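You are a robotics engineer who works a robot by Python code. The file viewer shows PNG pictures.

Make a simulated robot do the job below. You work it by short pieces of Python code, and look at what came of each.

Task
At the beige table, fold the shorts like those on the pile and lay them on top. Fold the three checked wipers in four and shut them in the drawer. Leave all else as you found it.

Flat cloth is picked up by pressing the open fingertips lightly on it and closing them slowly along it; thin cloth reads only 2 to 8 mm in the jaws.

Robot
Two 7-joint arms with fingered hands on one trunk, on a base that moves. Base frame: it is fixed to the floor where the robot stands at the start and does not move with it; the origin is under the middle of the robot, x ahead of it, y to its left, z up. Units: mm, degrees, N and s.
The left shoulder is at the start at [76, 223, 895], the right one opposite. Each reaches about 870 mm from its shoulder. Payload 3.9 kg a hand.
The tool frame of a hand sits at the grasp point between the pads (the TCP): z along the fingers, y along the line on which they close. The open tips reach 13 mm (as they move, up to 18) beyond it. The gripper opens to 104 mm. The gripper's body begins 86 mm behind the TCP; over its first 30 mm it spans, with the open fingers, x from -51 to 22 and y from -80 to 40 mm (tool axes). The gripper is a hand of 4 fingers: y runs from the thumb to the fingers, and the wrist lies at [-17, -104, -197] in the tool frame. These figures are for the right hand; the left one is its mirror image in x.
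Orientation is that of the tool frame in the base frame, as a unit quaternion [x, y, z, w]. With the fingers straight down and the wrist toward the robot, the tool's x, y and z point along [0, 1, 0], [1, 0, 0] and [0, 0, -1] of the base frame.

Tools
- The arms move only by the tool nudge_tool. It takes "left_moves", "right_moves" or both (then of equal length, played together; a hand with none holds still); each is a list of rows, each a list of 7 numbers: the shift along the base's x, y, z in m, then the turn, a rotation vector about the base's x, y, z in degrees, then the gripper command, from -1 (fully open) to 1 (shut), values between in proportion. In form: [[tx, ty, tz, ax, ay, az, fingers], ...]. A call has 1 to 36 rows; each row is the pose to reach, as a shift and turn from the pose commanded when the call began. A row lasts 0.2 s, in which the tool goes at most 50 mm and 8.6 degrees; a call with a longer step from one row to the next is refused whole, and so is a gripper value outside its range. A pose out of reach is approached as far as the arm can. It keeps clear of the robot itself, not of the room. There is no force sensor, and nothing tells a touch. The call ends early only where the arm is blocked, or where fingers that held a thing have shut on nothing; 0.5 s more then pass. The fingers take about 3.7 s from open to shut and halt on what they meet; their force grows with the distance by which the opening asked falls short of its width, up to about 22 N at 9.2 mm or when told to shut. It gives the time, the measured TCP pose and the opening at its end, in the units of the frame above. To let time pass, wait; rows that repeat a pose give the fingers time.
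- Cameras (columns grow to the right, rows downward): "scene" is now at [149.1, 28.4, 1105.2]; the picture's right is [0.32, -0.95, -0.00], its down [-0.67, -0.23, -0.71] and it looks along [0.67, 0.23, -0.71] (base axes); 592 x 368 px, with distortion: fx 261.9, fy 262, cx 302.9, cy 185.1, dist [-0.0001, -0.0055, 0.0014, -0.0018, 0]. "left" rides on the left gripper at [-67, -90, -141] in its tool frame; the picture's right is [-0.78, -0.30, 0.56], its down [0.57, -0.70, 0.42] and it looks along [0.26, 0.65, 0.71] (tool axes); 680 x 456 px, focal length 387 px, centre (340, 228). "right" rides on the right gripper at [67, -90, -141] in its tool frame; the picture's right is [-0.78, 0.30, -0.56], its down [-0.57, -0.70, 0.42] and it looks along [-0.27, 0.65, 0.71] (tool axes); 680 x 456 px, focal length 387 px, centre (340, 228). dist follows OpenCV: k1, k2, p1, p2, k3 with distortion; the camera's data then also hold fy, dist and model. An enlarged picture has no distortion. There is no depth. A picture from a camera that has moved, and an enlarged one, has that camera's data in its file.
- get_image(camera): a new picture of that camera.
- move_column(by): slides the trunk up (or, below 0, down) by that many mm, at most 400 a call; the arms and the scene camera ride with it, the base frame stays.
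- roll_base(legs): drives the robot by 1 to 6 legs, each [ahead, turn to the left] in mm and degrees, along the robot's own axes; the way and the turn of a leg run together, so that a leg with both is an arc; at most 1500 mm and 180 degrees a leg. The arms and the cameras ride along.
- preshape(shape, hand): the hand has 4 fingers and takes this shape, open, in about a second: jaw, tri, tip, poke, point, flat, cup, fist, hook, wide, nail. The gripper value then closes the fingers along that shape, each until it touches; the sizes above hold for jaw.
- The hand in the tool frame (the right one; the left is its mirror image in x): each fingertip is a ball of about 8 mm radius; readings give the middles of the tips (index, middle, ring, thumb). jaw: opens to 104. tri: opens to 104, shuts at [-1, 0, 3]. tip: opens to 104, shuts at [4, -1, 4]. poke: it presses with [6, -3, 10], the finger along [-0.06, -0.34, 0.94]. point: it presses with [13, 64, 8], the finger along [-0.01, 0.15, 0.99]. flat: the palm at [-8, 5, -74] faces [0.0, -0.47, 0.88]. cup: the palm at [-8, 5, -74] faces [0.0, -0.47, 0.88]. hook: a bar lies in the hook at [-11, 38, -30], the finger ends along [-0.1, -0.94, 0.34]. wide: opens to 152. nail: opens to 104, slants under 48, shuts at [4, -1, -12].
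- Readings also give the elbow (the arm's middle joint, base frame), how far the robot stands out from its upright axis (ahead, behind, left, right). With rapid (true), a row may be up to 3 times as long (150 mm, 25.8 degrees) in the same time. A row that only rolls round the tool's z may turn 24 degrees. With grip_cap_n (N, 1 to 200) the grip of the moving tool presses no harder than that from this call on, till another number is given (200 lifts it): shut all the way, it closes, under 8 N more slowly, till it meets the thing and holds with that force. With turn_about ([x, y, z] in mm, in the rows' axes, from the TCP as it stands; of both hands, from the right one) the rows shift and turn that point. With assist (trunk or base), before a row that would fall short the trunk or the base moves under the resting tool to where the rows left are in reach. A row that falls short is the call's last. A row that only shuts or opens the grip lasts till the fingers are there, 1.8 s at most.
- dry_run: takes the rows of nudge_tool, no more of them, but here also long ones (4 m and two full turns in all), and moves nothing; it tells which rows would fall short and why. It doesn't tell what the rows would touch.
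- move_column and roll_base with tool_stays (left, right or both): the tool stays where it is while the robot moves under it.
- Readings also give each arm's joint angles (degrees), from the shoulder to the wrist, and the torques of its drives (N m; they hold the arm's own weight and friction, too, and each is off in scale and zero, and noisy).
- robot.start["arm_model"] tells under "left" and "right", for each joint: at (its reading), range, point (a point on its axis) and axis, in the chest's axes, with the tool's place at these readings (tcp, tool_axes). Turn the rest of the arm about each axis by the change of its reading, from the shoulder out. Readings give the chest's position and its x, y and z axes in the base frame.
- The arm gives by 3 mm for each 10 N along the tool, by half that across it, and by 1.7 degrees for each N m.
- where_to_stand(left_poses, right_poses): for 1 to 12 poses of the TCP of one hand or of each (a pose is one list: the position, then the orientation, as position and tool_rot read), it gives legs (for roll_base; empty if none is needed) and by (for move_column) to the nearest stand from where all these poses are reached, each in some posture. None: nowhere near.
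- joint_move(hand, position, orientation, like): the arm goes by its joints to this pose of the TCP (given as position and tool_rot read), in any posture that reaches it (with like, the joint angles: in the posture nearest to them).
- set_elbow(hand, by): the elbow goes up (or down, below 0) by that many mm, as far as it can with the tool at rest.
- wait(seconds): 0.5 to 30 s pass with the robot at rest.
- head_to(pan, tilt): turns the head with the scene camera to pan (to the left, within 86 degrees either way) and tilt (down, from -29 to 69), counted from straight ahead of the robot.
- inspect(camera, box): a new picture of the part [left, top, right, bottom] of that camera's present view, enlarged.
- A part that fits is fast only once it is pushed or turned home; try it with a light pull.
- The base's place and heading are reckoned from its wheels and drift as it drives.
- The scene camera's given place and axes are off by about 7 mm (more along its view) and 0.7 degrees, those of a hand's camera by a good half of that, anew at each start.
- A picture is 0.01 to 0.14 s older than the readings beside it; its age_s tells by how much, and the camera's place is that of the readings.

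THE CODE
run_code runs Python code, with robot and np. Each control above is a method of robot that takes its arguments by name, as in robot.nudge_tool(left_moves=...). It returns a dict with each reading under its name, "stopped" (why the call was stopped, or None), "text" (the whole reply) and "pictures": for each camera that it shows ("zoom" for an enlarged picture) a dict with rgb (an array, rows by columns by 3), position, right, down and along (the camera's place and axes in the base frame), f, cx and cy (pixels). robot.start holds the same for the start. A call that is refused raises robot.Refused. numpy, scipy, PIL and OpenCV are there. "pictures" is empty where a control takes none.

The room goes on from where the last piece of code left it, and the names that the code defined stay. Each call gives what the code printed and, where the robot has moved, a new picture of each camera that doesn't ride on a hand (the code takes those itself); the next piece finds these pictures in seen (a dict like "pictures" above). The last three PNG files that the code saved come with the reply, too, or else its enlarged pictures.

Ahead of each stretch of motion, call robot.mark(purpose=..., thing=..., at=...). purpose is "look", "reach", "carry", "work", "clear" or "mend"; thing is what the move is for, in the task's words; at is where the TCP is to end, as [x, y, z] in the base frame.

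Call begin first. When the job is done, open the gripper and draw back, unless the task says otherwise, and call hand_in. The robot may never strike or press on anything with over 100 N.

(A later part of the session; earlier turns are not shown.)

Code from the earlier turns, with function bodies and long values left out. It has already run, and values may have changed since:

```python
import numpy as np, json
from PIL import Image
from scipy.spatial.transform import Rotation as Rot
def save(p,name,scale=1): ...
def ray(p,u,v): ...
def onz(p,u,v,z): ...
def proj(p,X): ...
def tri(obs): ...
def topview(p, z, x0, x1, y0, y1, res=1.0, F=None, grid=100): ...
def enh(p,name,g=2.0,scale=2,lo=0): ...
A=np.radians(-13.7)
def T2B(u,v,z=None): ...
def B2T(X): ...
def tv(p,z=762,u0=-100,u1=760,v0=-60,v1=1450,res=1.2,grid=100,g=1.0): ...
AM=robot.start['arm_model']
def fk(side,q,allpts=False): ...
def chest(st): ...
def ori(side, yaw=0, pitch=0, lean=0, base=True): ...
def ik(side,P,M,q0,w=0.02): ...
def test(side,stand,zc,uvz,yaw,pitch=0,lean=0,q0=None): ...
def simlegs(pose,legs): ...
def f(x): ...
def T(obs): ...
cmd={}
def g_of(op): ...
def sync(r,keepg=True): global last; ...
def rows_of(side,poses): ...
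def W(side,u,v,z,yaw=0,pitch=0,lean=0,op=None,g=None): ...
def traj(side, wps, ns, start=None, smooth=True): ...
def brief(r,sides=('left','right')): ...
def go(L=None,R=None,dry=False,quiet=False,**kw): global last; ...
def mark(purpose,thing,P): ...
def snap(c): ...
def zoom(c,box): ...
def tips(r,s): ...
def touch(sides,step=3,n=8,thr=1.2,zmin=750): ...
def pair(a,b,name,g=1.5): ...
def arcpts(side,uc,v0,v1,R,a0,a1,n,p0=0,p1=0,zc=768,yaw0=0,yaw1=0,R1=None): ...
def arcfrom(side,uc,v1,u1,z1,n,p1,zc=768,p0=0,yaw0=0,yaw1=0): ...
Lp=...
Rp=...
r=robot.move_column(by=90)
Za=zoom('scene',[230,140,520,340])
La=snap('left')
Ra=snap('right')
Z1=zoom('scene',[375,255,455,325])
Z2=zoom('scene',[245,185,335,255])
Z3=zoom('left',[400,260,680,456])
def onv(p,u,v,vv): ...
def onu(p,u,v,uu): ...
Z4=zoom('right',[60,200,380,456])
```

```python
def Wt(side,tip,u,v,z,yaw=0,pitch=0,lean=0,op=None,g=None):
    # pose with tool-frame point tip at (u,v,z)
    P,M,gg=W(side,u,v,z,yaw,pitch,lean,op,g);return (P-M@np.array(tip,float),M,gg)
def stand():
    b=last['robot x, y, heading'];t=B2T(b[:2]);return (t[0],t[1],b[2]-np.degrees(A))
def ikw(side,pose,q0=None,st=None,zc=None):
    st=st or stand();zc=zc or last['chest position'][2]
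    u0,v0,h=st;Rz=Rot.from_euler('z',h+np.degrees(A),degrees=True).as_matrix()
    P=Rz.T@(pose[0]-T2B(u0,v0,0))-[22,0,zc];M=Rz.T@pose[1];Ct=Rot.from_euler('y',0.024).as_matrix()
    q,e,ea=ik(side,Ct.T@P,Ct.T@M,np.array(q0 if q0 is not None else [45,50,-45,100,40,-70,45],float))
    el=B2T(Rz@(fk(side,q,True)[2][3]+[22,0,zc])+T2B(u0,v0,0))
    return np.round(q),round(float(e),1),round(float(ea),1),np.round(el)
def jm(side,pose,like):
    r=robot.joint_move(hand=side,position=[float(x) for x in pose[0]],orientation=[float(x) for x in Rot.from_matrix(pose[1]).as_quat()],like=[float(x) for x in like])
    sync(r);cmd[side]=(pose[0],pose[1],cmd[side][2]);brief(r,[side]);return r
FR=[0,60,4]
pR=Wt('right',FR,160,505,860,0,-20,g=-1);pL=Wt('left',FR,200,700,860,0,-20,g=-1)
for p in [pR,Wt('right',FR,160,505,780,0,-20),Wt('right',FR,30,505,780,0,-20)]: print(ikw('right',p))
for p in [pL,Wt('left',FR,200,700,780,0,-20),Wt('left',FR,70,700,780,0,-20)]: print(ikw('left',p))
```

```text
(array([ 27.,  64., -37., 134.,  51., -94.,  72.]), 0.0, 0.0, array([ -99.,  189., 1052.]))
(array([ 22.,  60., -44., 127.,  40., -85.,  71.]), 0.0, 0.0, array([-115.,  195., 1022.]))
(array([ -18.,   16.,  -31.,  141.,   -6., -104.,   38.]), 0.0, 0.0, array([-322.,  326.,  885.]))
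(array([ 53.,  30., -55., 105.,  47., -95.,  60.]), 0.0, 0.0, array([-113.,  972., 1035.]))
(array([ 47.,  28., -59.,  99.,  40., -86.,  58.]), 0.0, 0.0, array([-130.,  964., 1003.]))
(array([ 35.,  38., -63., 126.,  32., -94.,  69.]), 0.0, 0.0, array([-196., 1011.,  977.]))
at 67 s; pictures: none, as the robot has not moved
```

```python
pR=Wt('right',FR,160,510,850,0,-30,g=-1);pL=Wt('left',FR,200,700,850,0,-30,g=-1)
qR=ikw('right',pR);print(qR,ikw('right',Wt('right',FR,30,505,780,0,-30),qR[0]),B2T(pR[0]))
mark("mend","the rolled edge of the shorts",pR[0])
r=jm('right',pR,qR[0])
Lp=traj('left',[pL],[13]);Rp=[(pR[0],pR[1],g) for g in np.linspace(0.3,-1,13)]
d=go(Lp,Rp,dry=True)
if 'every row' in d['text']:
    r=go(Lp,Rp)
    Za=zoom('scene',[230,140,520,340]);enh(Za,'a.png',1.6,2)
    La=snap('left');Ra=snap('right');pair(La,Ra,'b.png')
```

```text
(array([ 33.,  61., -38., 126.,  63., -97.,  70.]), 0.0, 0.0, array([ -75.,  206., 1058.])) (array([  -3.,   37.,  -30.,  141.,   25., -110.,   59.]), 0.0, 0.0, array([-228.,  246.,  919.])) [110.04 510.   883.46]
t 71.7 stopped None
right uvz [110.17 509.9  883.5 ] err [ 0.1  -0.13  0.04] aerr [ 0.04 -0.03 -0.27] op 28.7
   tips [[9.0, 23.5, 3.6], [-10.8, 22.2, 3.7], [-30.9, 22.5, -0.3], [-0.3, -22.6, 3.0]] 
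   q [31.3, 61.6, -36.9, 127.9, 62.4, -97.4, 70.6] tq [12.28, 8.63, 8.14, 2.96, -0.99, 0.2, -0.29] elb [ -88.83  199.74 1053.1 ]
base [-388.07  606.44] 10.700000000000001 chest z 1163.1
every row is in reach
left fingertips at the last pose, as now bent (base frame): [[890.0, 563.0, 869.0], [895.0, 582.0, 868.0], [902.0, 601.0, 872.0], [853.0, 581.0, 892.0]]
right fingertips at the last pose, as now bent (base frame): [[811.0, 405.0, 868.0], [807.0, 385.0, 868.0], [804.0, 366.0, 872.0], [771.0, 406.0, 892.0]]
t 74.9 stopped None
left uvz [150.21 699.89 883.8 ] err [ 0.14 -0.15  0.34] aerr [ 0.23 -0.05 -0.16] op 98.5
   tips [[-12.1, 58.4, 3.0], [10.7, 59.6, 4.0], [34.9, 59.1, 0.9], [0.2, -60.2, 1.7]] 
   q [50.7, 19.6, -45.2, 94.9, 46.4, -105.6, 51.6] tq [14.36, 0.47, 6.24, 5.31, -0.96, 0.1, -0.01] elb [-116.99  923.67 1004.9 ]
right uvz [109.95 509.95 883.9 ] err [-0.1  -0.03  0.44] aerr [-0.06  0.06  0.26] op 98.9
   tips [[12.2, 58.7, 2.6], [-10.6, 59.2, 3.9], [-34.7, 60.1, 1.7], [-0.3, -59.9, 1.1]] 
   q [31.5, 61.6, -36.8, 127.9, 62.6, -97.5, 70.2] tq [12.22, 8.36, 8.4, 2.69, -1.03, 0.15, -0.28] elb [ -87.84  199.88 1052.9 ]
base [-388.17  606.42] 10.700000000000001 chest z 1162.1
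at 75 s; pictures: scene, a.png, b.png
```

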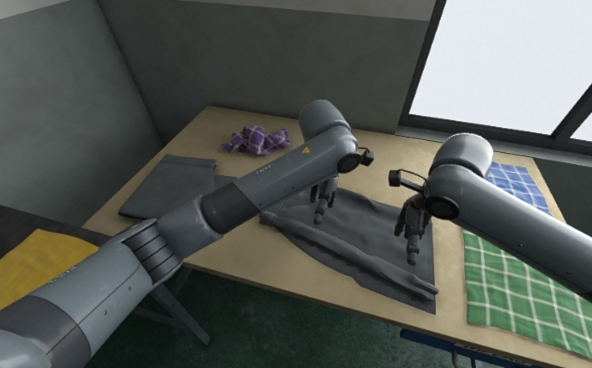

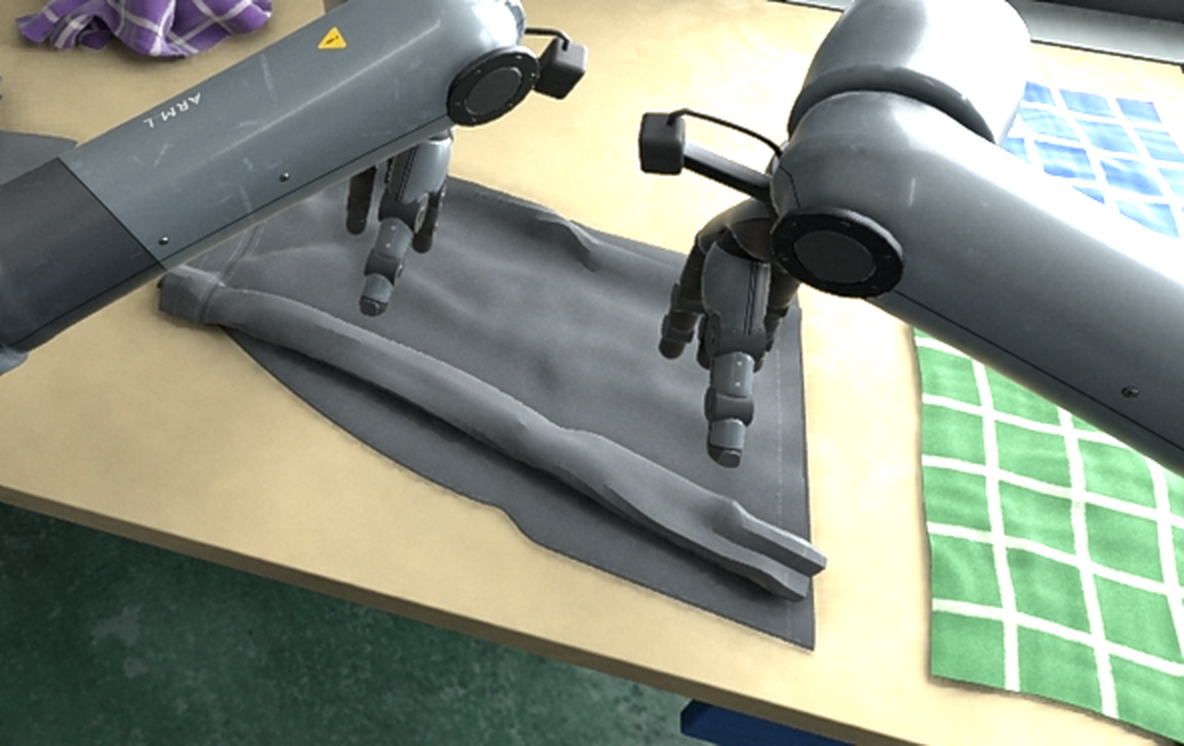

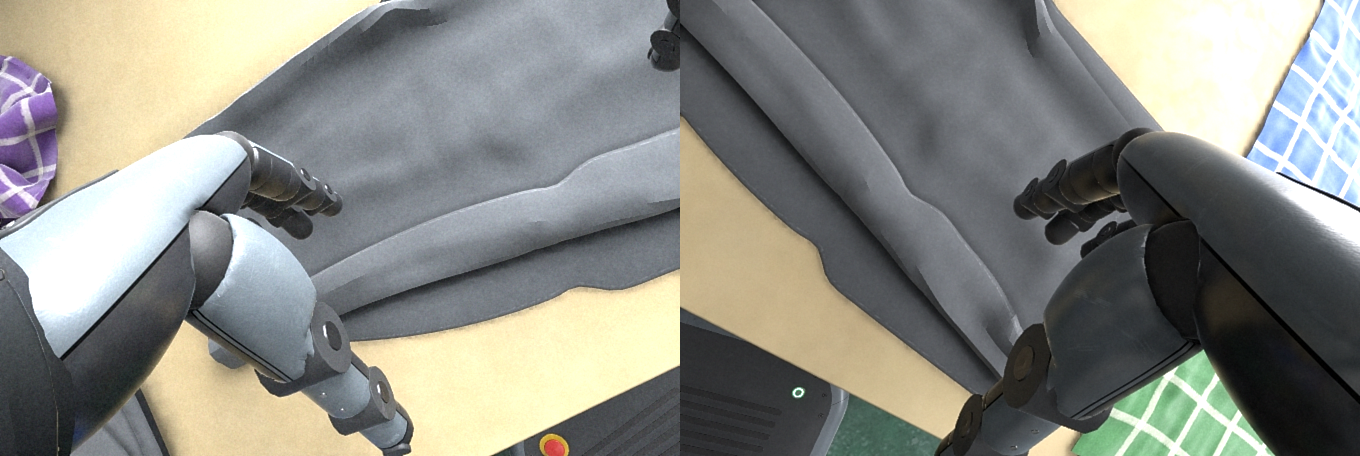

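```python
print('flap notch',T([(La,554,186,1),(Ra,233,198,1)]),T([(La,554,186,1),(Ra,233,198,1),(Za,565,430,2)]))
print('low notch',T([(La,580,287,1),(Ra,135,243,1)]),T([(La,580,287,1),(Ra,135,243,1),(Za,503,508,2)]))
print('crotch tuck',T([(La,445,21,1),(Ra,358,50,1),(Za,596,270,2)]),T([(La,445,21,1),(Ra,358,50,1)]))
def torobot(X):
    b=last['robot x, y, heading'];Rz=Rot.from_euler('z',b[2],degrees=True).as_matrix();return Rz.T@(np.array(X)-[b[0],b[1],0])
for z in [200,300,400]: print(z,torobot(onz(Ra,168,395,z)),torobot(onz(Ra,20,318,z)),torobot(onz(Ra,145,455,z)),torobot(onz(La,555,446,z)))
Image.fromarray(np.vstack([tv(La,z=778,u0=0,u1=300,v0=380,v1=920,res=0.6,grid=50,g=1.4),tv(Ra,z=778,u0=0,u1=300,v0=380,v1=920,res=0.6,grid=50,g=1.4)])).save('t1.png')
```

```text
flap notch (array([139.72, 573.99, 751.28]), array([2.3, 2.3])) (array([139.42, 574.25, 760.11]), array([2.3, 2.9, 1.3]))
low notch (array([ 79.77, 604.57, 780.6 ]), array([4.1, 4.1])) (array([ 75.38, 605.01, 756.14]), array([5.7, 4.5, 1.4]))
crotch tuck (array([276.18, 566.11, 779.13]), array([2.1, 4.9, 2.9])) (array([266.91, 568.77, 798.26]), array([2.5, 2.5]))
200 [ 157.48 -194.13  200.  ] [213.45  99.59 200.  ] [  39.18 -202.67  200.  ] [140.75 121.58 200.  ]
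300 [ 195.12 -185.4   300.  ] [244.51  73.79 300.  ] [  90.73 -192.94  300.  ] [186.13  98.65 300.  ]
400 [ 232.76 -176.66  400.  ] [275.58  47.98 400.  ] [ 142.29 -183.2   400.  ] [231.51  75.72 400.  ]
at 75 s; pictures: t1.png
```

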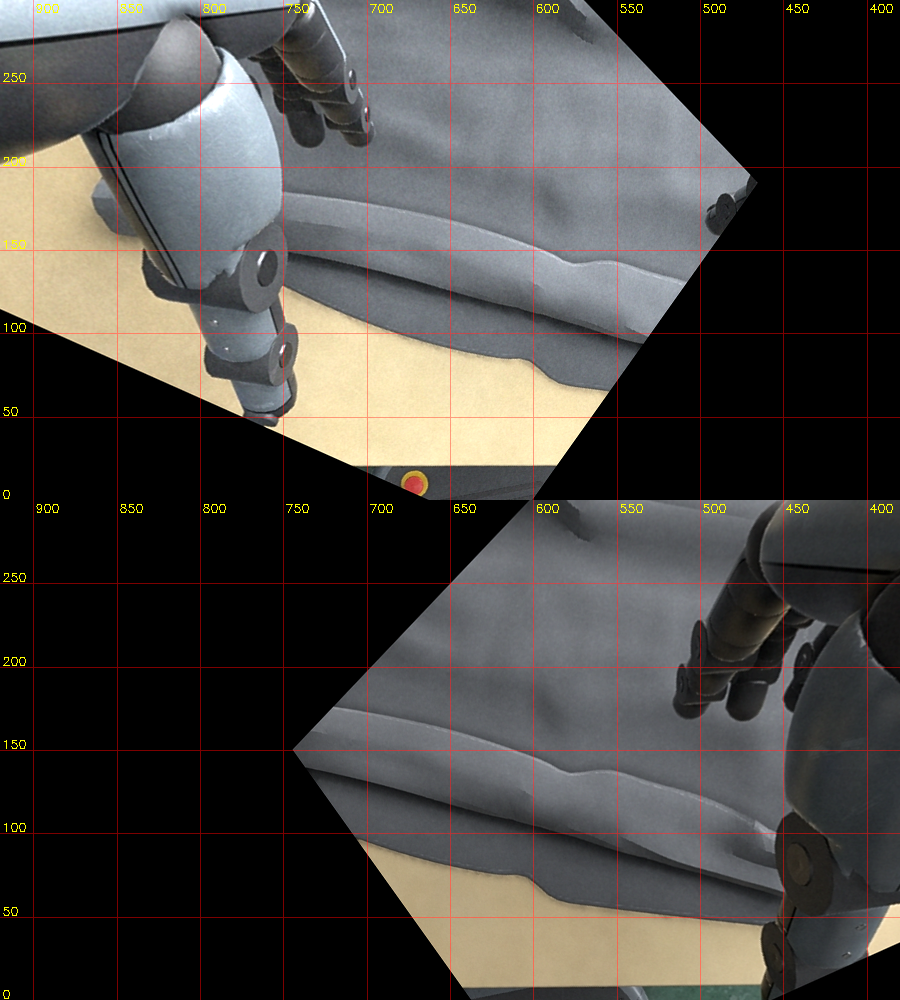

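```python
Lp=traj('left',[Wt('left',FR,205,690,790,0,-30),Wt('left',FR,198,690,775,0,-30),Wt('left',FR,125,690,777,0,-30)],[3,2,7])
Rp=traj('right',[Wt('right',FR,155,515,788,0,-30),Wt('right',FR,148,515,773,0,-30),Wt('right',FR,72,515,775,0,-30)],[3,2,7])
d=go(Lp,Rp,dry=True)
if 'every row' in d['text']:
    r=go(Lp,Rp)
    Za=zoom('scene',[230,140,520,340]);enh(Za,'a.png',1.6,2)
    La=snap('left');Ra=snap('right');pair(La,Ra,'b.png')
```

```text
every row is in reach
left fingertips at the last pose, as now bent (base frame): [[845.0, 560.0, 778.0], [851.0, 582.0, 777.0], [857.0, 606.0, 780.0], [749.0, 596.0, 839.0]]
right fingertips at the last pose, as now bent (base frame): [[758.0, 426.0, 776.0], [752.0, 404.0, 775.0], [749.0, 380.0, 778.0], [656.0, 439.0, 838.0]]
t 77.8 stopped None
left uvz [ 74.75 690.65 810.  ] err [-0.12  0.7  -0.46] aerr [ 0.23 -0.23 -0.07] op 98.5
   tips [[-12.1, 58.4, 3.0], [10.7, 59.6, 4.0], [34.9, 59.1, 0.9], [0.2, -60.2, 1.7]] 
   q [37.5, 23.4, -52.6, 107.7, 38.6, -101.8, 57.6] tq [12.38, -1.74, 6.02, 5.61, -0.83, -0.07, -0.11] elb [-171.96  946.09  957.  ]
right uvz [ 21.94 514.64 808.8 ] err [-0.18 -0.33  0.34] aerr [-0.08  0.04  0.19] op 100.7
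   tips [[12.2, 58.7, 2.6], [-11.0, 59.9, 3.8], [-34.7, 60.1, 1.7], [-0.3, -59.9, 1.1]] 
   q [17.7, 62.9, -45.3, 138.5, 46.7, -91.1, 77.7] tq [9.29, 7.61, 7.16, 4.35, -1.03, 0.17, -0.3] elb [-138.29  179.25 1027.  ]
base [-388.07  606.44] 10.700000000000001 chest z 1162.4
at 78 s; pictures: scene, a.png, b.png
```

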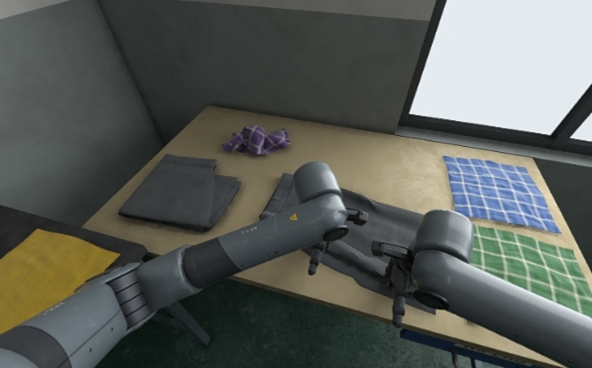

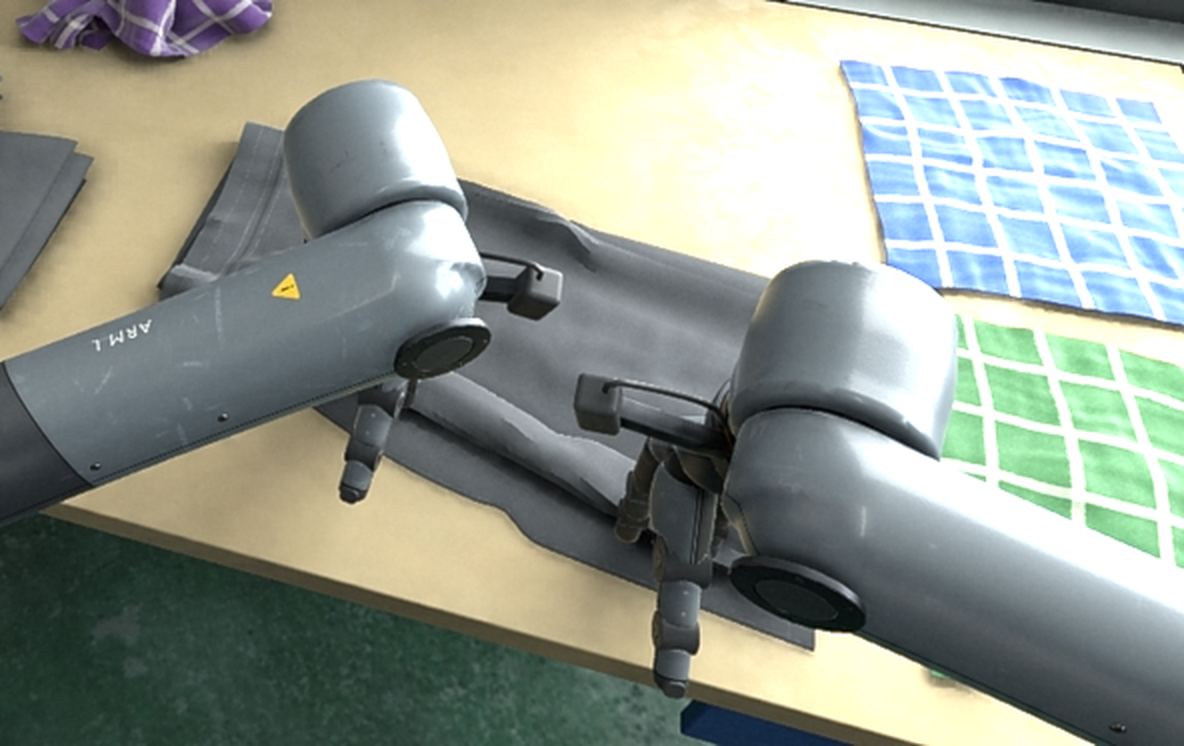

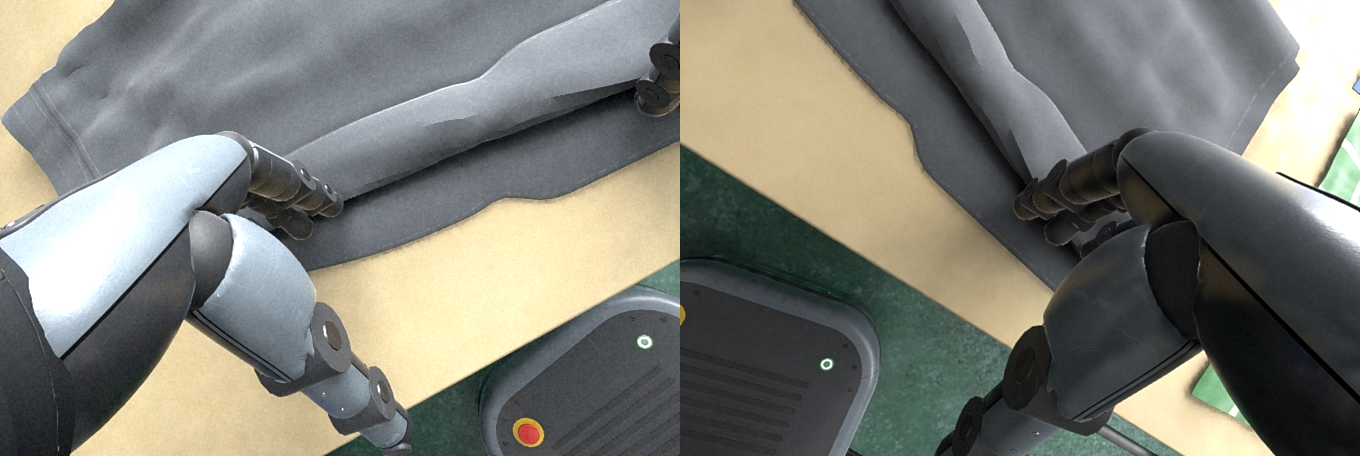

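```python
def shifted(p,d):
    q=dict(p);q['position']=np.array(p['position'])+d;return q
Lo=shifted(La,T2B(150.21,699.89,883.8)-T2B(74.75,690.65,810.));Ro=shifted(Ra,T2B(109.95,509.95,883.9)-T2B(21.94,514.64,808.8))
print('L flap',T([(Lo,554,186,1),(La,481,77,1)]),'low',T([(Lo,580,287,1),(La,503,197,1)]))
print('R flap',T([(Ro,233,198,1),(Ra,333,68,1)]),'low',T([(Ro,135,243,1),(Ra,231,124,1)]))
print('LR flap',T([(La,481,77,1),(Ra,333,68,1)]),'low',T([(La,503,197,1),(Ra,231,124,1)]))
print('base led',torobot(tri([(La,644,342),(Ra,146,364)])[0]))
Z4=zoom('left',[280,40,600,254]);enh(Z4,'a.png',1.6,1.5)
Z5=zoom('right',[200,30,520,244]);enh(Z5,'b.png',1.6,1.5)
```

```text
L flap (array([142.37, 568.97, 735.69]), array([0.6, 0.6])) low (array([ 77.05, 599.68, 747.95]), array([0.7, 0.7]))
R flap (array([136.94, 576.8 , 760.47]), array([1.8, 1.8])) low (array([ 73.88, 606.83, 754.68]), array([2.3, 2.3]))
LR flap (array([129.16, 578.11, 775.69]), array([1., 1.])) low (array([ 75.18, 602.81, 755.33]), array([2.3, 2.3]))
base led [ 170.   -112.34  278.82]
at 78 s; pictures: a.png, b.png
```

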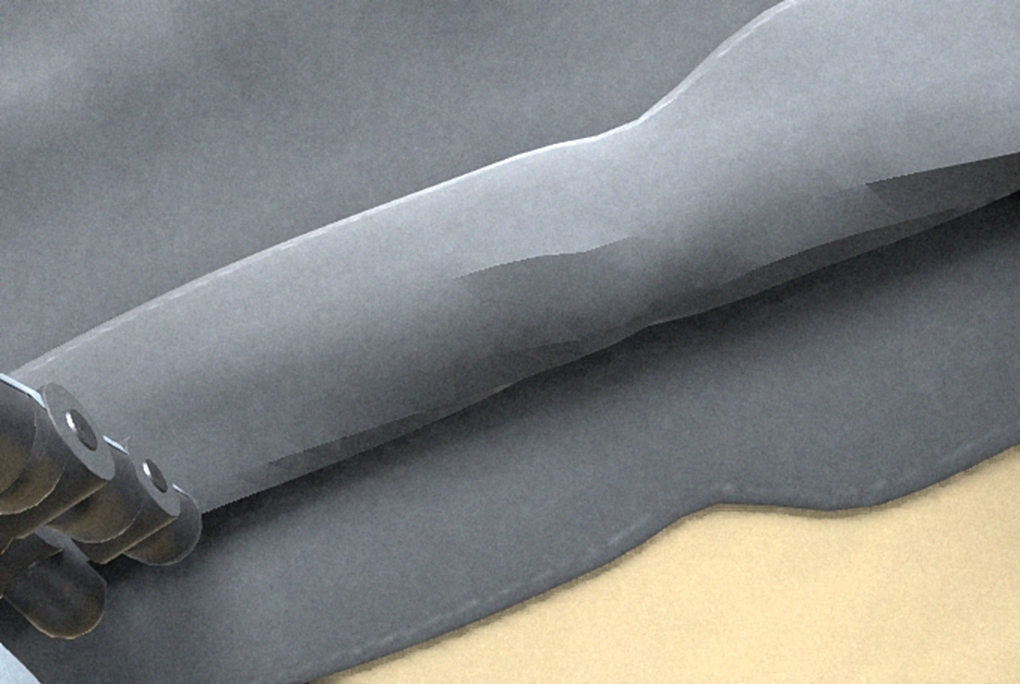

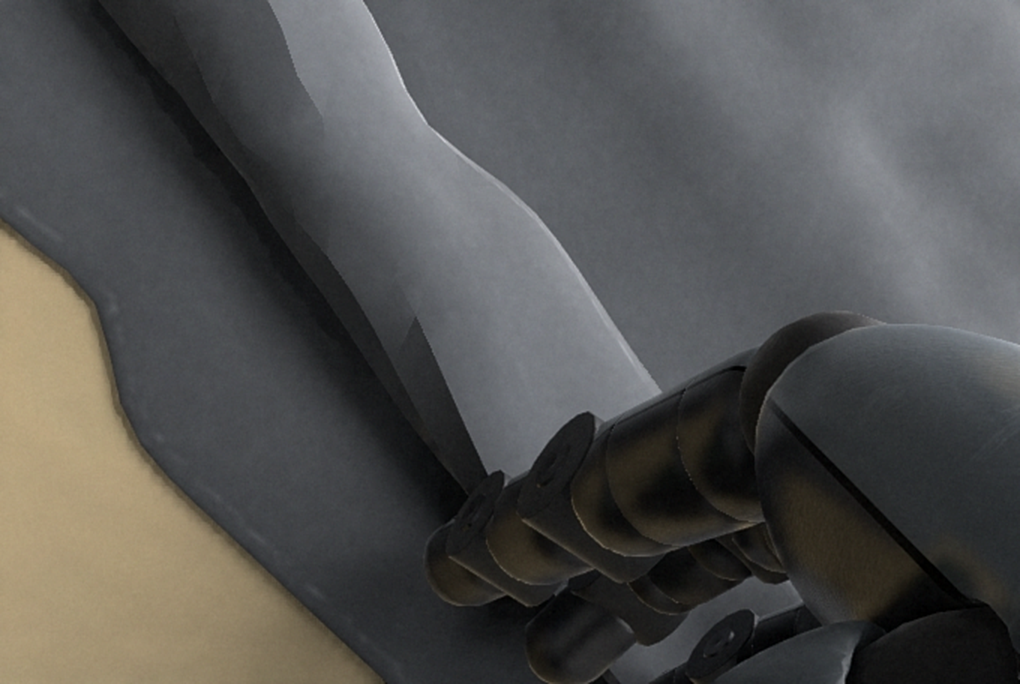

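```python
Lp=traj('left',[Wt('left',FR,145,692,787,-6,-30),Wt('left',FR,167,695,774,-10,-30)],[2,3])
Rp=traj('right',[Wt('right',FR,95,518,785,-6,-30),Wt('right',FR,119,522,772,-10,-30)],[2,3])
r=go(Lp,Rp)
r=touch(['left','right'],step=3,n=5,thr=1.0)
La=snap('left');Ra=snap('right');pair(La,Ra,'b.png')
for s in ['left','right']: print([B2T(t) for t in tips(last,s)])
```

```text
t 79.3 stopped None
left uvz [118.24 703.52 807.  ] err [ 0.4  -0.26 -0.46] aerr [-0.29 -0.12  0.02] op 98.5
   tips [[-12.1, 58.4, 3.0], [10.7, 59.6, 4.0], [34.9, 59.1, 0.9], [0.2, -60.2, 1.7]] 
   q [43.0, 22.9, -51.9, 98.0, 43.2, -96.4, 43.7] tq [13.02, 0.03, 6.26, 5.66, -0.98, 0.07, -0.01] elb [-149.57  942.49  976.1 ]
right uvz [ 69.79 530.32 806.1 ] err [-0.1  -0.35  0.64] aerr [0.1  0.4  0.11] op 100.7
   tips [[12.2, 58.7, 2.6], [-11.0, 59.9, 3.8], [-34.7, 60.1, 1.7], [-0.3, -59.9, 1.1]] 
   q [23.1, 56.6, -44.8, 129.2, 48.3, -93.9, 83.4] tq [10.63, 7.58, 7.27, 4.68, -1.2, 0.18, -0.21] elb [-115.04  205.5  1010.9 ]
base [-388.17  606.42] 10.700000000000001 chest z 1162.4
left cmd 804.5 e -0.1 tq [12.99, -0.7, 6.09, 5.76] tipz [3.0, 4.0, 0.9, 1.7] op 98.5
right cmd 802.5 e 1.0 tq [11.27, 6.8, 7.35, 4.49] tipz [2.6, 3.7, 1.7, 1.1] op 100.7
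left cmd 801.5 e 0.0 tq [13.25, -0.75, 5.95, 5.34] tipz [3.0, 4.0, 0.9, 1.7] op 98.5
right cmd 799.5 e 0.7 tq [10.39, 6.53, 6.72, 4.61] tipz [2.6, 3.7, 1.7, 1.1] op 100.7
left cmd 798.5 e 0.4 tq [12.15, -0.27, 5.4, 4.93] tipz [3.0, 3.6, 0.9, 1.7] op 100.8
right cmd 796.5 e 1.6 tq [10.16, 6.74, 6.18, 4.2] tipz [2.6, 3.7, 1.7, 1.1] op 94.5
left cmd 795.5 e 3.0 tq [10.88, -0.81, 4.25, 3.89] tipz [3.0, 3.6, 0.9, 1.7] op 101.1
right cmd 793.5 e 3.5 tq [8.75, 6.93, 5.24, 3.15] tipz [2.6, 4.7, 1.7, 1.1] op 100.9
[array([165.02, 682.74, 767.53]), array([169.78, 705.76, 766.47]), array([174.84, 728.73, 769.03]), array([ 65.69, 712.87, 826.23])]
[array([121.61, 533.74, 765.93]), array([115.91, 511.28, 764.58]), array([115.14, 487.26, 766.2 ]), array([ 18.37, 539.38, 825.39])]
at 82 s; pictures: scene, b.png
```

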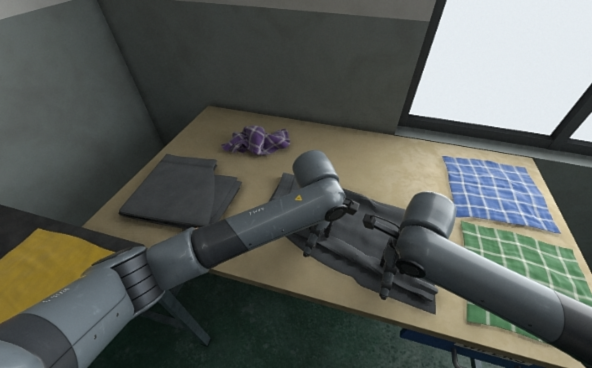

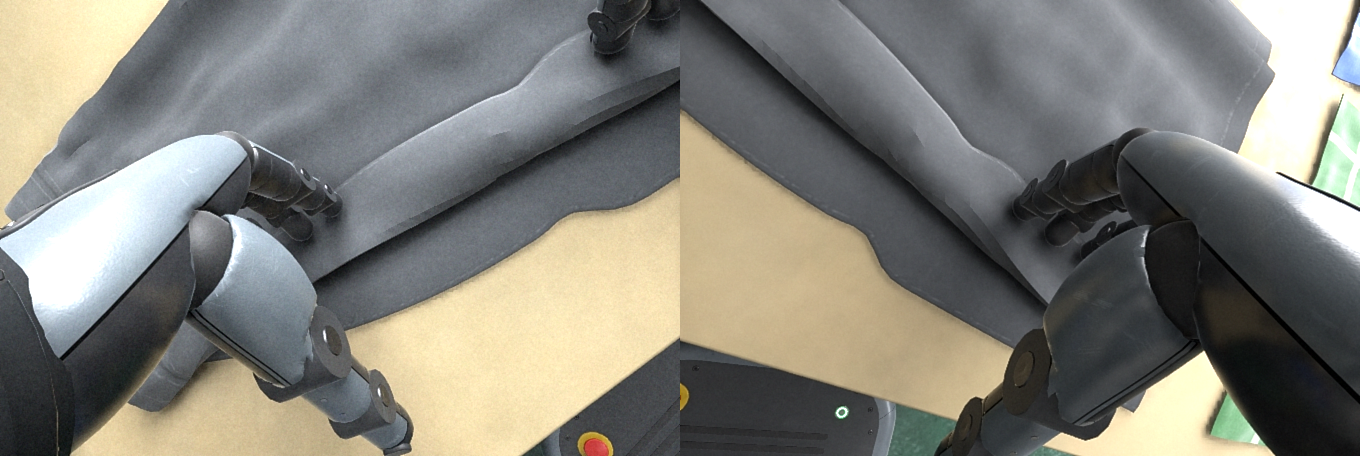

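```python
def rel(side,du=0,dv=0,dz=0,g=None,op=None):
    P,M,gg=cmd[side];return (P+T2B(du,dv,dz)-T2B(0,0,0),M,g if g is not None else (g_of(op) if op is not None else gg))
Lp=traj('left',[rel('left',-5,1,2),rel('left',-40,5,2)],[1,4]);Rp=traj('right',[rel('right',-5,1,2.2),rel('right',-42,5,2.2)],[1,4])
r=go(Lp,Rp)
La=snap('left');Ra=snap('right');pair(La,Ra,'b.png')
Za=zoom('scene',[230,140,520,340]);enh(Za,'a.png',1.6,2)
```

```text
t 83.6 stopped None
left uvz [ 78.08 708.24 799.6 ] err [ 0.17 -0.49  2.14] aerr [-0.37 -0.7  -0.15] op 101.8
   tips [[-12.1, 58.4, 3.0], [11.0, 60.0, 3.9], [34.9, 59.1, 0.9], [0.2, -60.2, 1.7]] 
   q [37.2, 26.4, -52.8, 107.4, 40.3, -97.7, 46.4] tq [10.19, -0.63, 4.73, 4.25, -0.16, -0.51, -0.11] elb [-176.53  960.62  960.9 ]
right uvz [ 29.44 535.82 798.2 ] err [ 1.62 -0.25  2.54] aerr [-0.39 -0.62  0.03] op 101.8
   tips [[12.2, 58.7, 2.6], [-11.0, 61.7, 4.0], [-34.7, 60.1, 1.7], [-0.3, -59.9, 1.1]] 
   q [19.8, 57.9, -48.4, 135.5, 43.0, -93.9, 88.4] tq [7.49, 6.79, 5.21, 4.62, -0.25, -0.03, -0.27] elb [-128.5   197.38 1008.  ]
base [-388.07  606.44] 10.700000000000001 chest z 1161.9
at 84 s; pictures: scene, b.png, a.png
```

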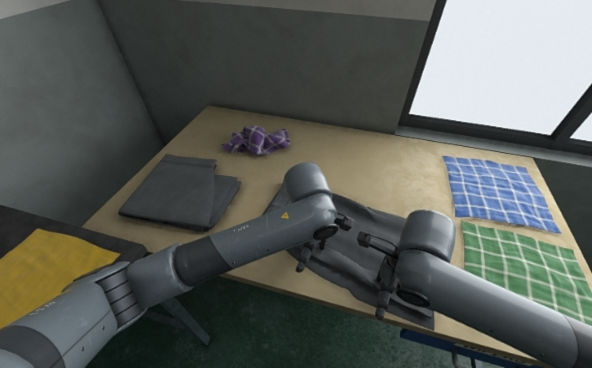

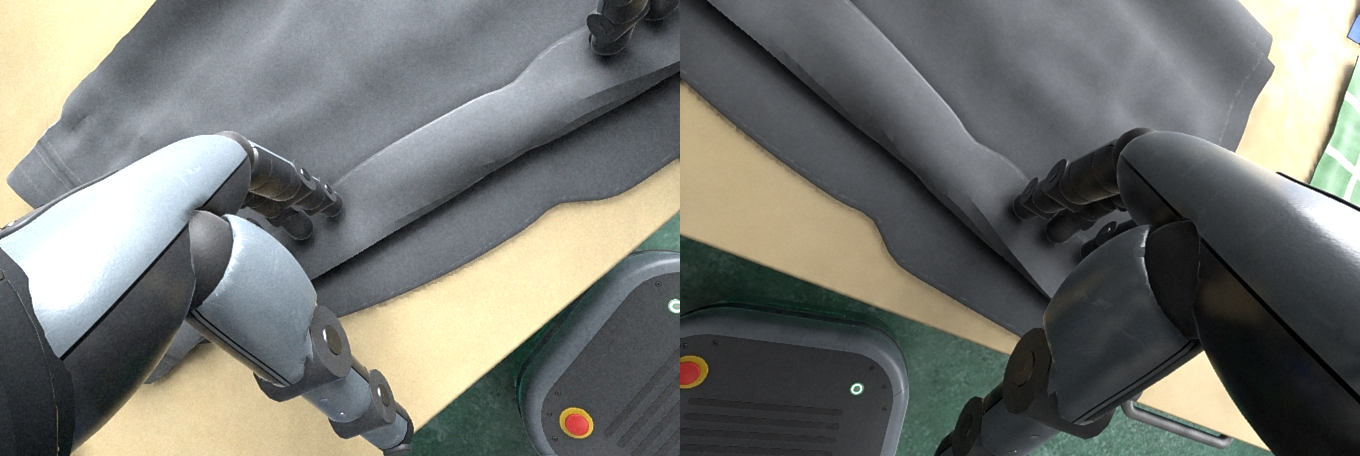

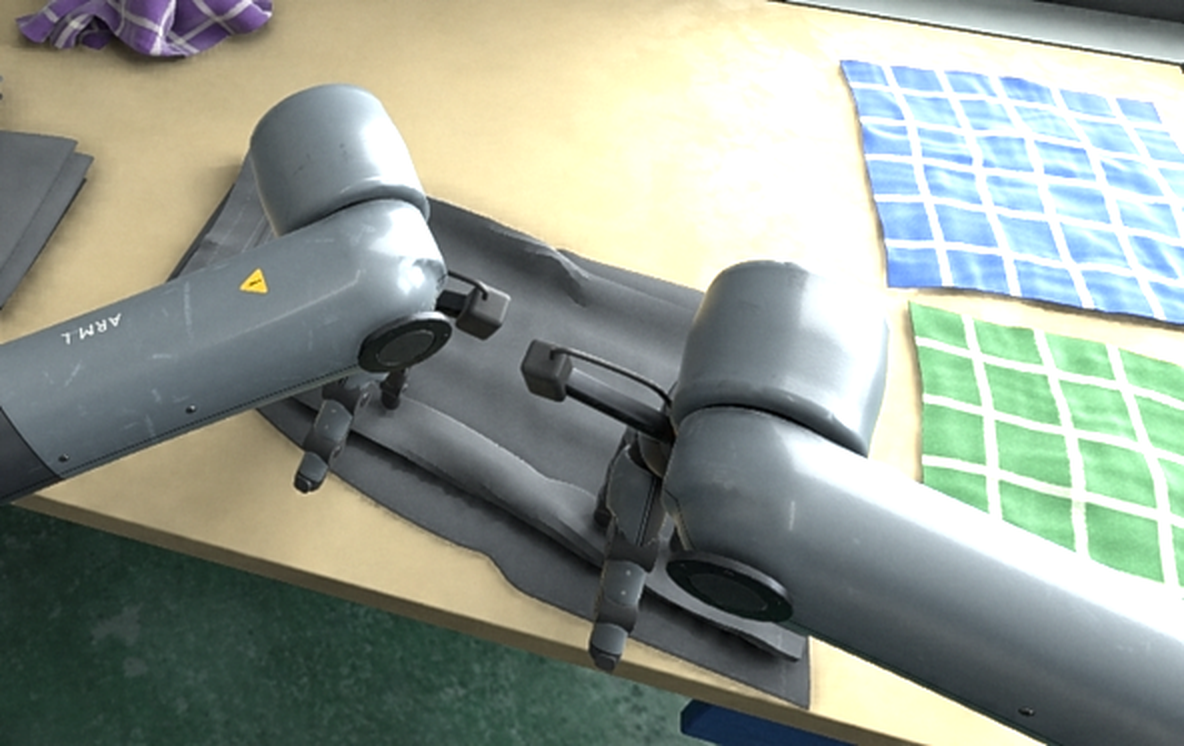

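```python
tl=B2T(tips(last,'left')[1]);tr=B2T(tips(last,'right')[1]);print(tl,tr)
Lp=traj('left',[rel('left',0,0,14),rel('left',26,-3,15),rel('left',28,-3,3.5),rel('left',-10,2,3.5)],[2,2,2,5])
Rp=traj('right',[rel('right',0,0,14),rel('right',28,-3,15),rel('right',30,-3,3.8),rel('right',-8,2,3.8)],[2,2,2,5])
r=go(Lp,Rp)
La=snap('left');Ra=snap('right');pair(La,Ra,'b.png')
Za=zoom('scene',[230,140,520,340]);enh(Za,'a.png',1.6,2)
print(B2T(tips(last,'left')[1]),B2T(tips(last,'right')[1]))
```

```text
[129.7  710.14 766.91] [ 78.6  515.93 764.56]
t 86.3 stopped None
left uvz [ 67.23 710.95 801.  ] err [-0.48  0.4   0.04] aerr [-0.04 -0.09 -0.04] op 101.2
   tips [[-12.1, 58.4, 3.0], [11.0, 60.0, 3.9], [34.9, 59.1, 0.9], [0.2, -60.2, 1.7]] 
   q [36.5, 27.6, -53.0, 109.8, 41.0, -98.7, 47.5] tq [12.2, -0.99, 6.2, 5.45, -0.78, -0.08, -0.1] elb [-180.87  965.74  959.9 ]
right uvz [ 19.43 537.6  799.6 ] err [-0.38  0.01  0.14] aerr [-0.1   0.   -0.01] op 104.0
   tips [[12.2, 58.7, 2.6], [-11.7, 59.8, 3.4], [-34.7, 60.1, 1.7], [-0.3, -59.9, 1.1]] 
   q [18.8, 57.7, -48.3, 137.0, 42.9, -94.8, 89.1] tq [9.99, 6.08, 6.28, 5.06, -0.97, -0.08, -0.24] elb [-132.12  196.19 1005.1 ]
base [-388.07  606.44] 10.700000000000001 chest z 1161.7
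[118.45 713.05 767.71] [ 66.73 517.31 766.81]
at 86 s; pictures: scene, b.png, a.png
```

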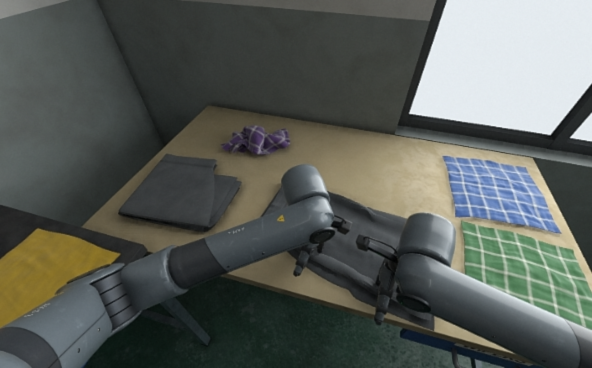

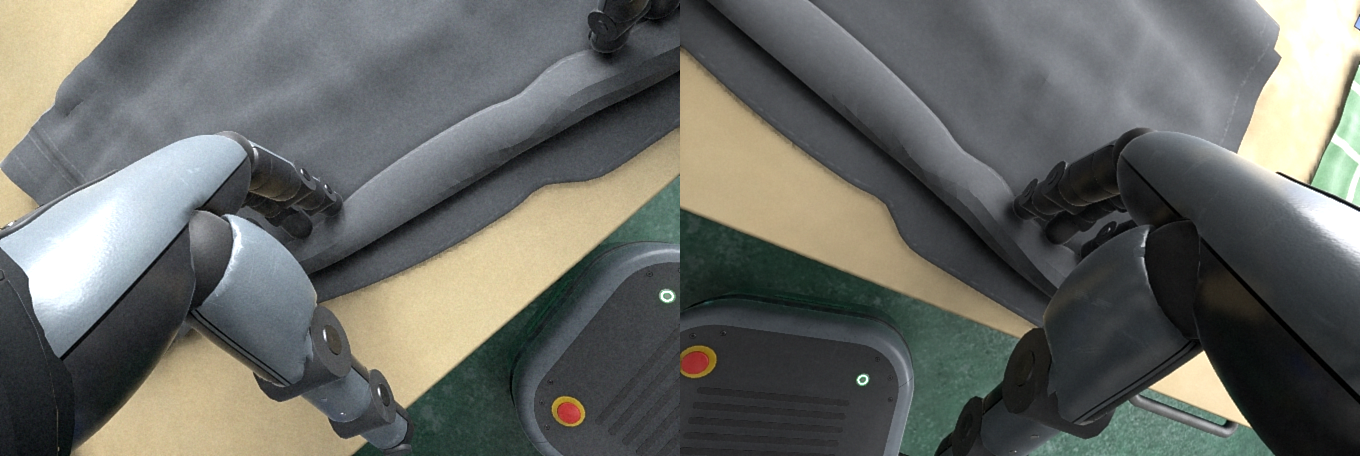

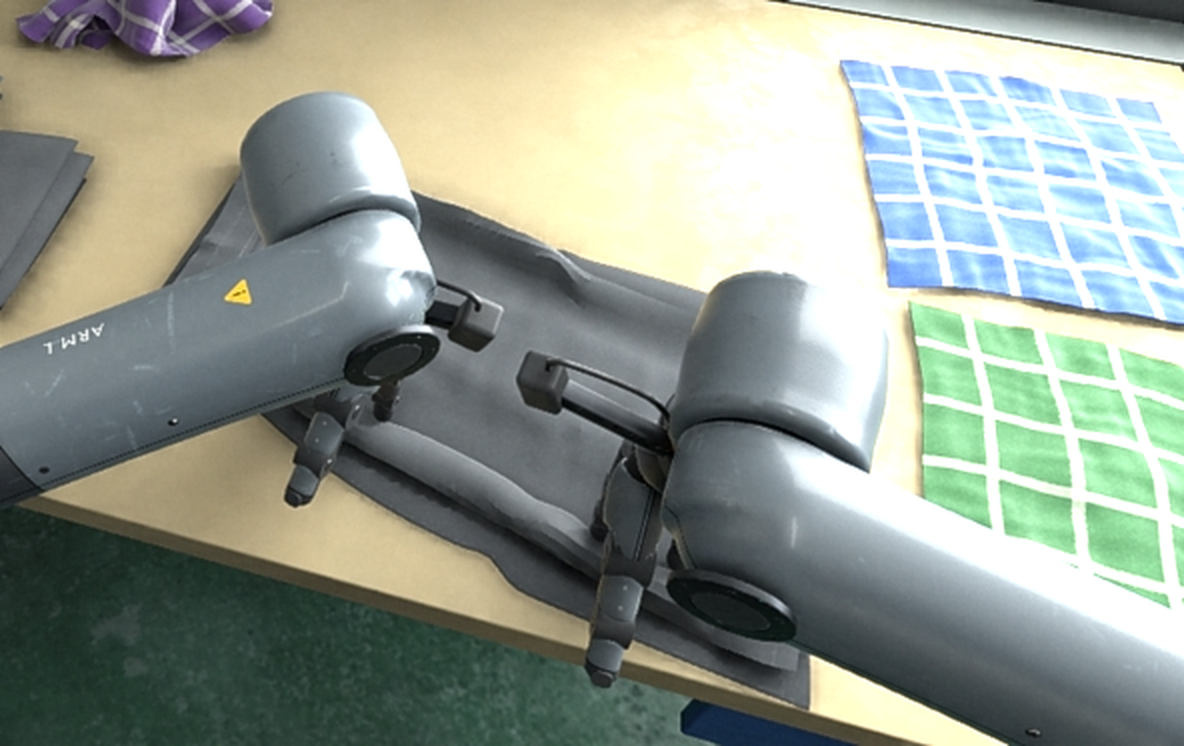

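```python
def tipuv(side,tip=FR): 
    P,M,g=cmd[side];return B2T(P+M@np.array(tip,float))
tl=tipuv('left');tr=tipuv('right');print(tl,tr)
Lp=traj('left',[Wt('left',FR,tl[0]-70,tl[1]+6,tl[2],-10,-34)],[8])
Rp=traj('right',[Wt('right',FR,tr[0]-68,tr[1]-4,tr[2],0,-40)],[8])
d=go(Lp,Rp,dry=True)
if 'every row' in d['text']:
    r=go(Lp,Rp)
    La=snap('left');Ra=snap('right');pair(La,Ra,'b.png')
    Za=zoom('scene',[230,140,520,340]);enh(Za,'a.png',1.6,2)
```

```text
[117.  702.  767.5] [ 69. 529. 766.]
every row is in reach
left fingertips at the last pose, as now bent (base frame): [[772.0, 597.0, 769.0], [781.0, 618.0, 767.0], [792.0, 639.0, 770.0], [687.0, 647.0, 837.0]]
right fingertips at the last pose, as now bent (base frame): [[692.0, 452.0, 767.0], [687.0, 430.0, 766.0], [683.0, 406.0, 768.0], [602.0, 462.0, 845.0]]
t 88.3 stopped None
left uvz [  0.13 716.41 803.9 ] err [-0.05  0.18 -0.47] aerr [-0.24 -0.01  0.05] op 101.2
   tips [[-12.1, 58.4, 3.0], [11.2, 60.5, 3.4], [34.9, 59.1, 0.9], [0.2, -60.2, 1.7]] 
   q [29.9, 31.2, -53.3, 121.2, 41.5, -104.6, 51.7] tq [10.23, -0.94, 5.72, 5.55, -0.73, -0.04, -0.09] elb [-214.8   982.07  947.  ]
right uvz [-42.39 525.2  808.2 ] err [0.05 0.2  0.57] aerr [ 0.08 -0.27 -0.  ] op 104.0
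   tips [[12.2, 58.7, 2.6], [-11.7, 59.8, 3.4], [-34.7, 60.1, 1.7], [-0.3, -59.9, 1.1]] 
   q [15.8, 62.0, -46.2, 143.0, 53.7, -95.1, 81.7] tq [8.64, 6.46, 5.93, 4.78, -1.01, 0.0, -0.24] elb [-145.9   179.66 1019.  ]
base [-388.17  606.42] 10.700000000000001 chest z 1161.6
at 88 s; pictures: scene, b.png, a.png
```

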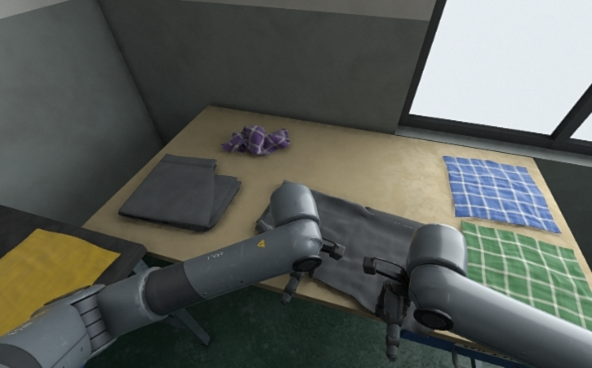

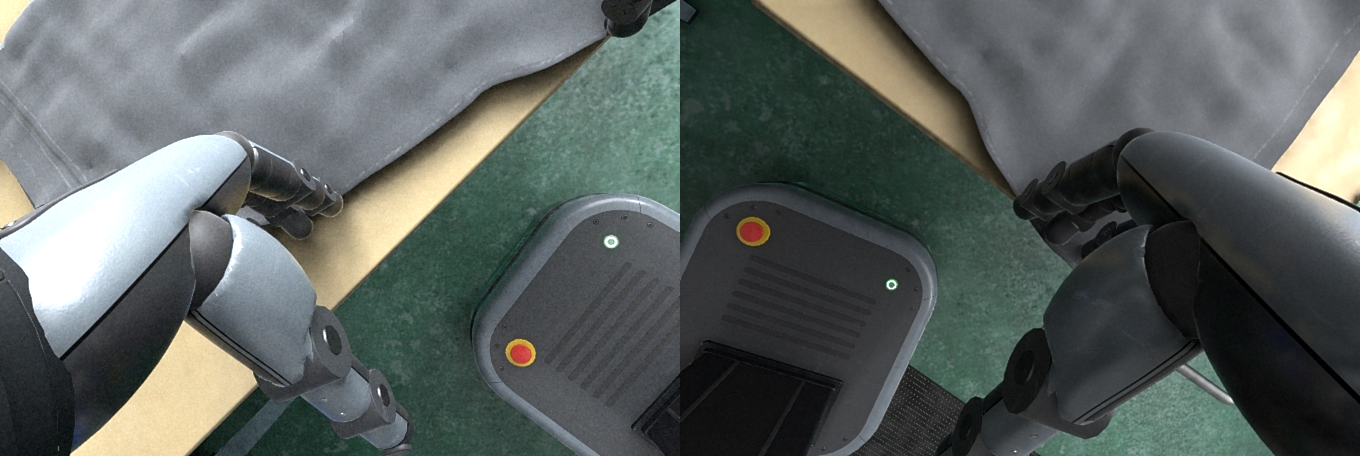

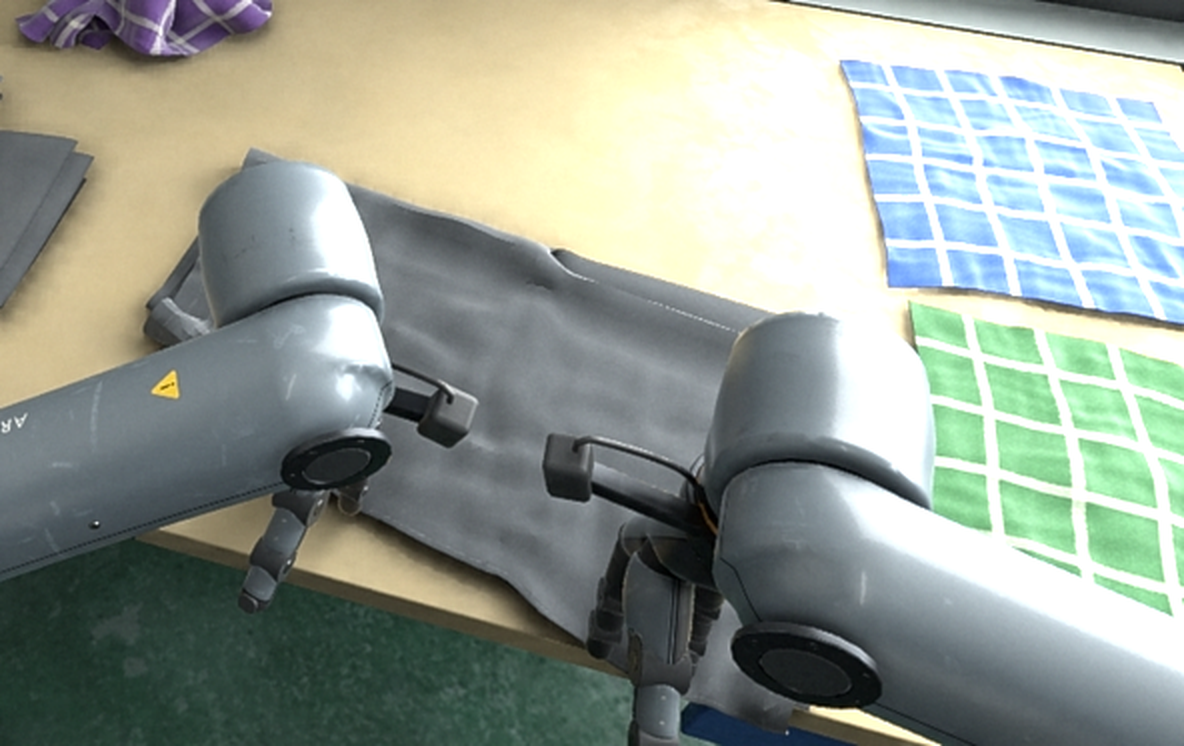

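```python
mark("clear","the shorts",T2B(60,400,900))
Lp=traj('left',[rel('left',0,0,30),W('left',40,900,930,0,-5,op=70)],[2,8]);Rp=traj('right',[rel('right',0,0,30),W('right',100,330,930,25,-5,op=70)],[2,8])
d=go(Lp,Rp,dry=True)
if 'every row' in d['text']:
    r=go(Lp,Rp)
    La=snap('left');Ra=snap('right');pair(La,Ra,'b.png')
    Za=zoom('scene',[215,150,505,350]);enh(Za,'a.png',1.6,2)
    Image.fromarray(tv(Za,z=760,u0=-60,u1=450,v0=330,v1=1000,res=0.7,grid=50,g=1.6)).save('t1.png')
def bestik(side,pose,st,zc,n=12):
    rng=np.random.default_rng(0);out=[]
    for i in range(n):
        q0=np.array([45,50,-45,100,40,-70,45.])+(rng.normal(size=7)*[20,15,25,15,50,15,70] if i else 0)
        q,e,ea,el=ikw(side,pose,q0,st,zc)
        if e<1 and ea<1:
            lo,hi=np.array(AM[side]['range']).T;out.append((np.min(np.minimum(q-lo,hi-q)),q,el))
    out.sort(key=lambda x:-x[0]);return out[0] if out else None
for st in [(-388,606,10.7),(-300,620,25),(-260,720,25),(-300,520,35)]:
    for zc in [1160,1260]:
        print(st,zc,'\n  L',bestik('left',W('left',75,636,765,90),st,zc),'\n  R',bestik('right',W('right',270,636,765,90),st,zc))
```

```text
right hand would fall short: row 4, 5, 6, 7, 8, 9, 10 (row 4: joint 4, 6 at its end (1 is at the shoulder); short by 19.0 mm and 5.0 degrees; another posture of the arm reaches the last pose; with assist the robot looks for a place from which the rows are in reach)
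left fingertips at the last pose, as now bent (base frame): [[870.0, 770.0, 921.0], [876.0, 792.0, 921.0], [881.0, 816.0, 923.0], [758.0, 810.0, 934.0]]
right fingertips at the last pose, as now bent (base frame): [[794.0, 251.0, 922.0], [800.0, 229.0, 921.0], [805.0, 205.0, 924.0], [681.0, 216.0, 934.0]]
(-388, 606, 10.7) 1160 
  L None 
  R (np.float64(58.0), array([ 56.,  37., -58.,  68.,  95., -57., -52.]), array([   6.,  339., 1054.]))
(-388, 606, 10.7) 1260 
  L (np.float64(7.0), array([  50.,   -2.,  -84.,   65.,   38., -108.,  161.]), array([-120.,  813., 1073.])) 
  R (np.float64(41.0), array([ 50.,  19., -42.,  43.,  83., -59., -70.]), array([ -14.,  413., 1102.]))
(-300, 620, 25) 1160 
  L None 
  R (np.float64(44.0), array([  64.,   77., -103.,   93.,  -34.,   26.,   97.]), array([ 123.,  302., 1165.]))
(-300, 620, 25) 1260 
  L (np.float64(4.0), array([  53.,  -13.,  -98.,   70.,   44., -109.,  168.]), array([ -87.,  832., 1079.])) 
  R (np.float64(50.0), array([ 17.,  52., -39.,  94.,  78., -48., -45.]), array([  50.,  305., 1085.]))
(-260, 720, 25) 1160 
  L None 
  R (np.float64(41.0), array([ 46.,  93., -90., 103., -32.,  28.,  84.]), array([ 102.,  334., 1180.]))
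(-260, 720, 25) 1260 
  L None 
  R (np.float64(54.0), array([ 36.,  79., -88.,  90., -25.,  24.,  71.]), array([ 118.,  355., 1209.]))
(-300, 520, 35) 1160 
  L (np.float64(3.0), array([  71.,    1.,  -96.,   96.,   58., -112.,  168.]), array([ -91.,  839., 1058.])) 
  R (np.float64(41.0), array([  67.,   78., -106.,   94.,  -34.,   18.,  105.]), array([ 172.,  279., 1172.]))
(-300, 520, 35) 1260 
  L (np.float64(8.0), array([  53.,   -5.,  -99.,   78.,   38., -107.,  159.]), array([-133.,  805., 1078.])) 
  R (np.float64(49.0), array([ 11.,  45., -31.,  95.,  65., -50., -36.]), array([  72.,  274., 1056.]))
at 88 s; pictures: scene
```

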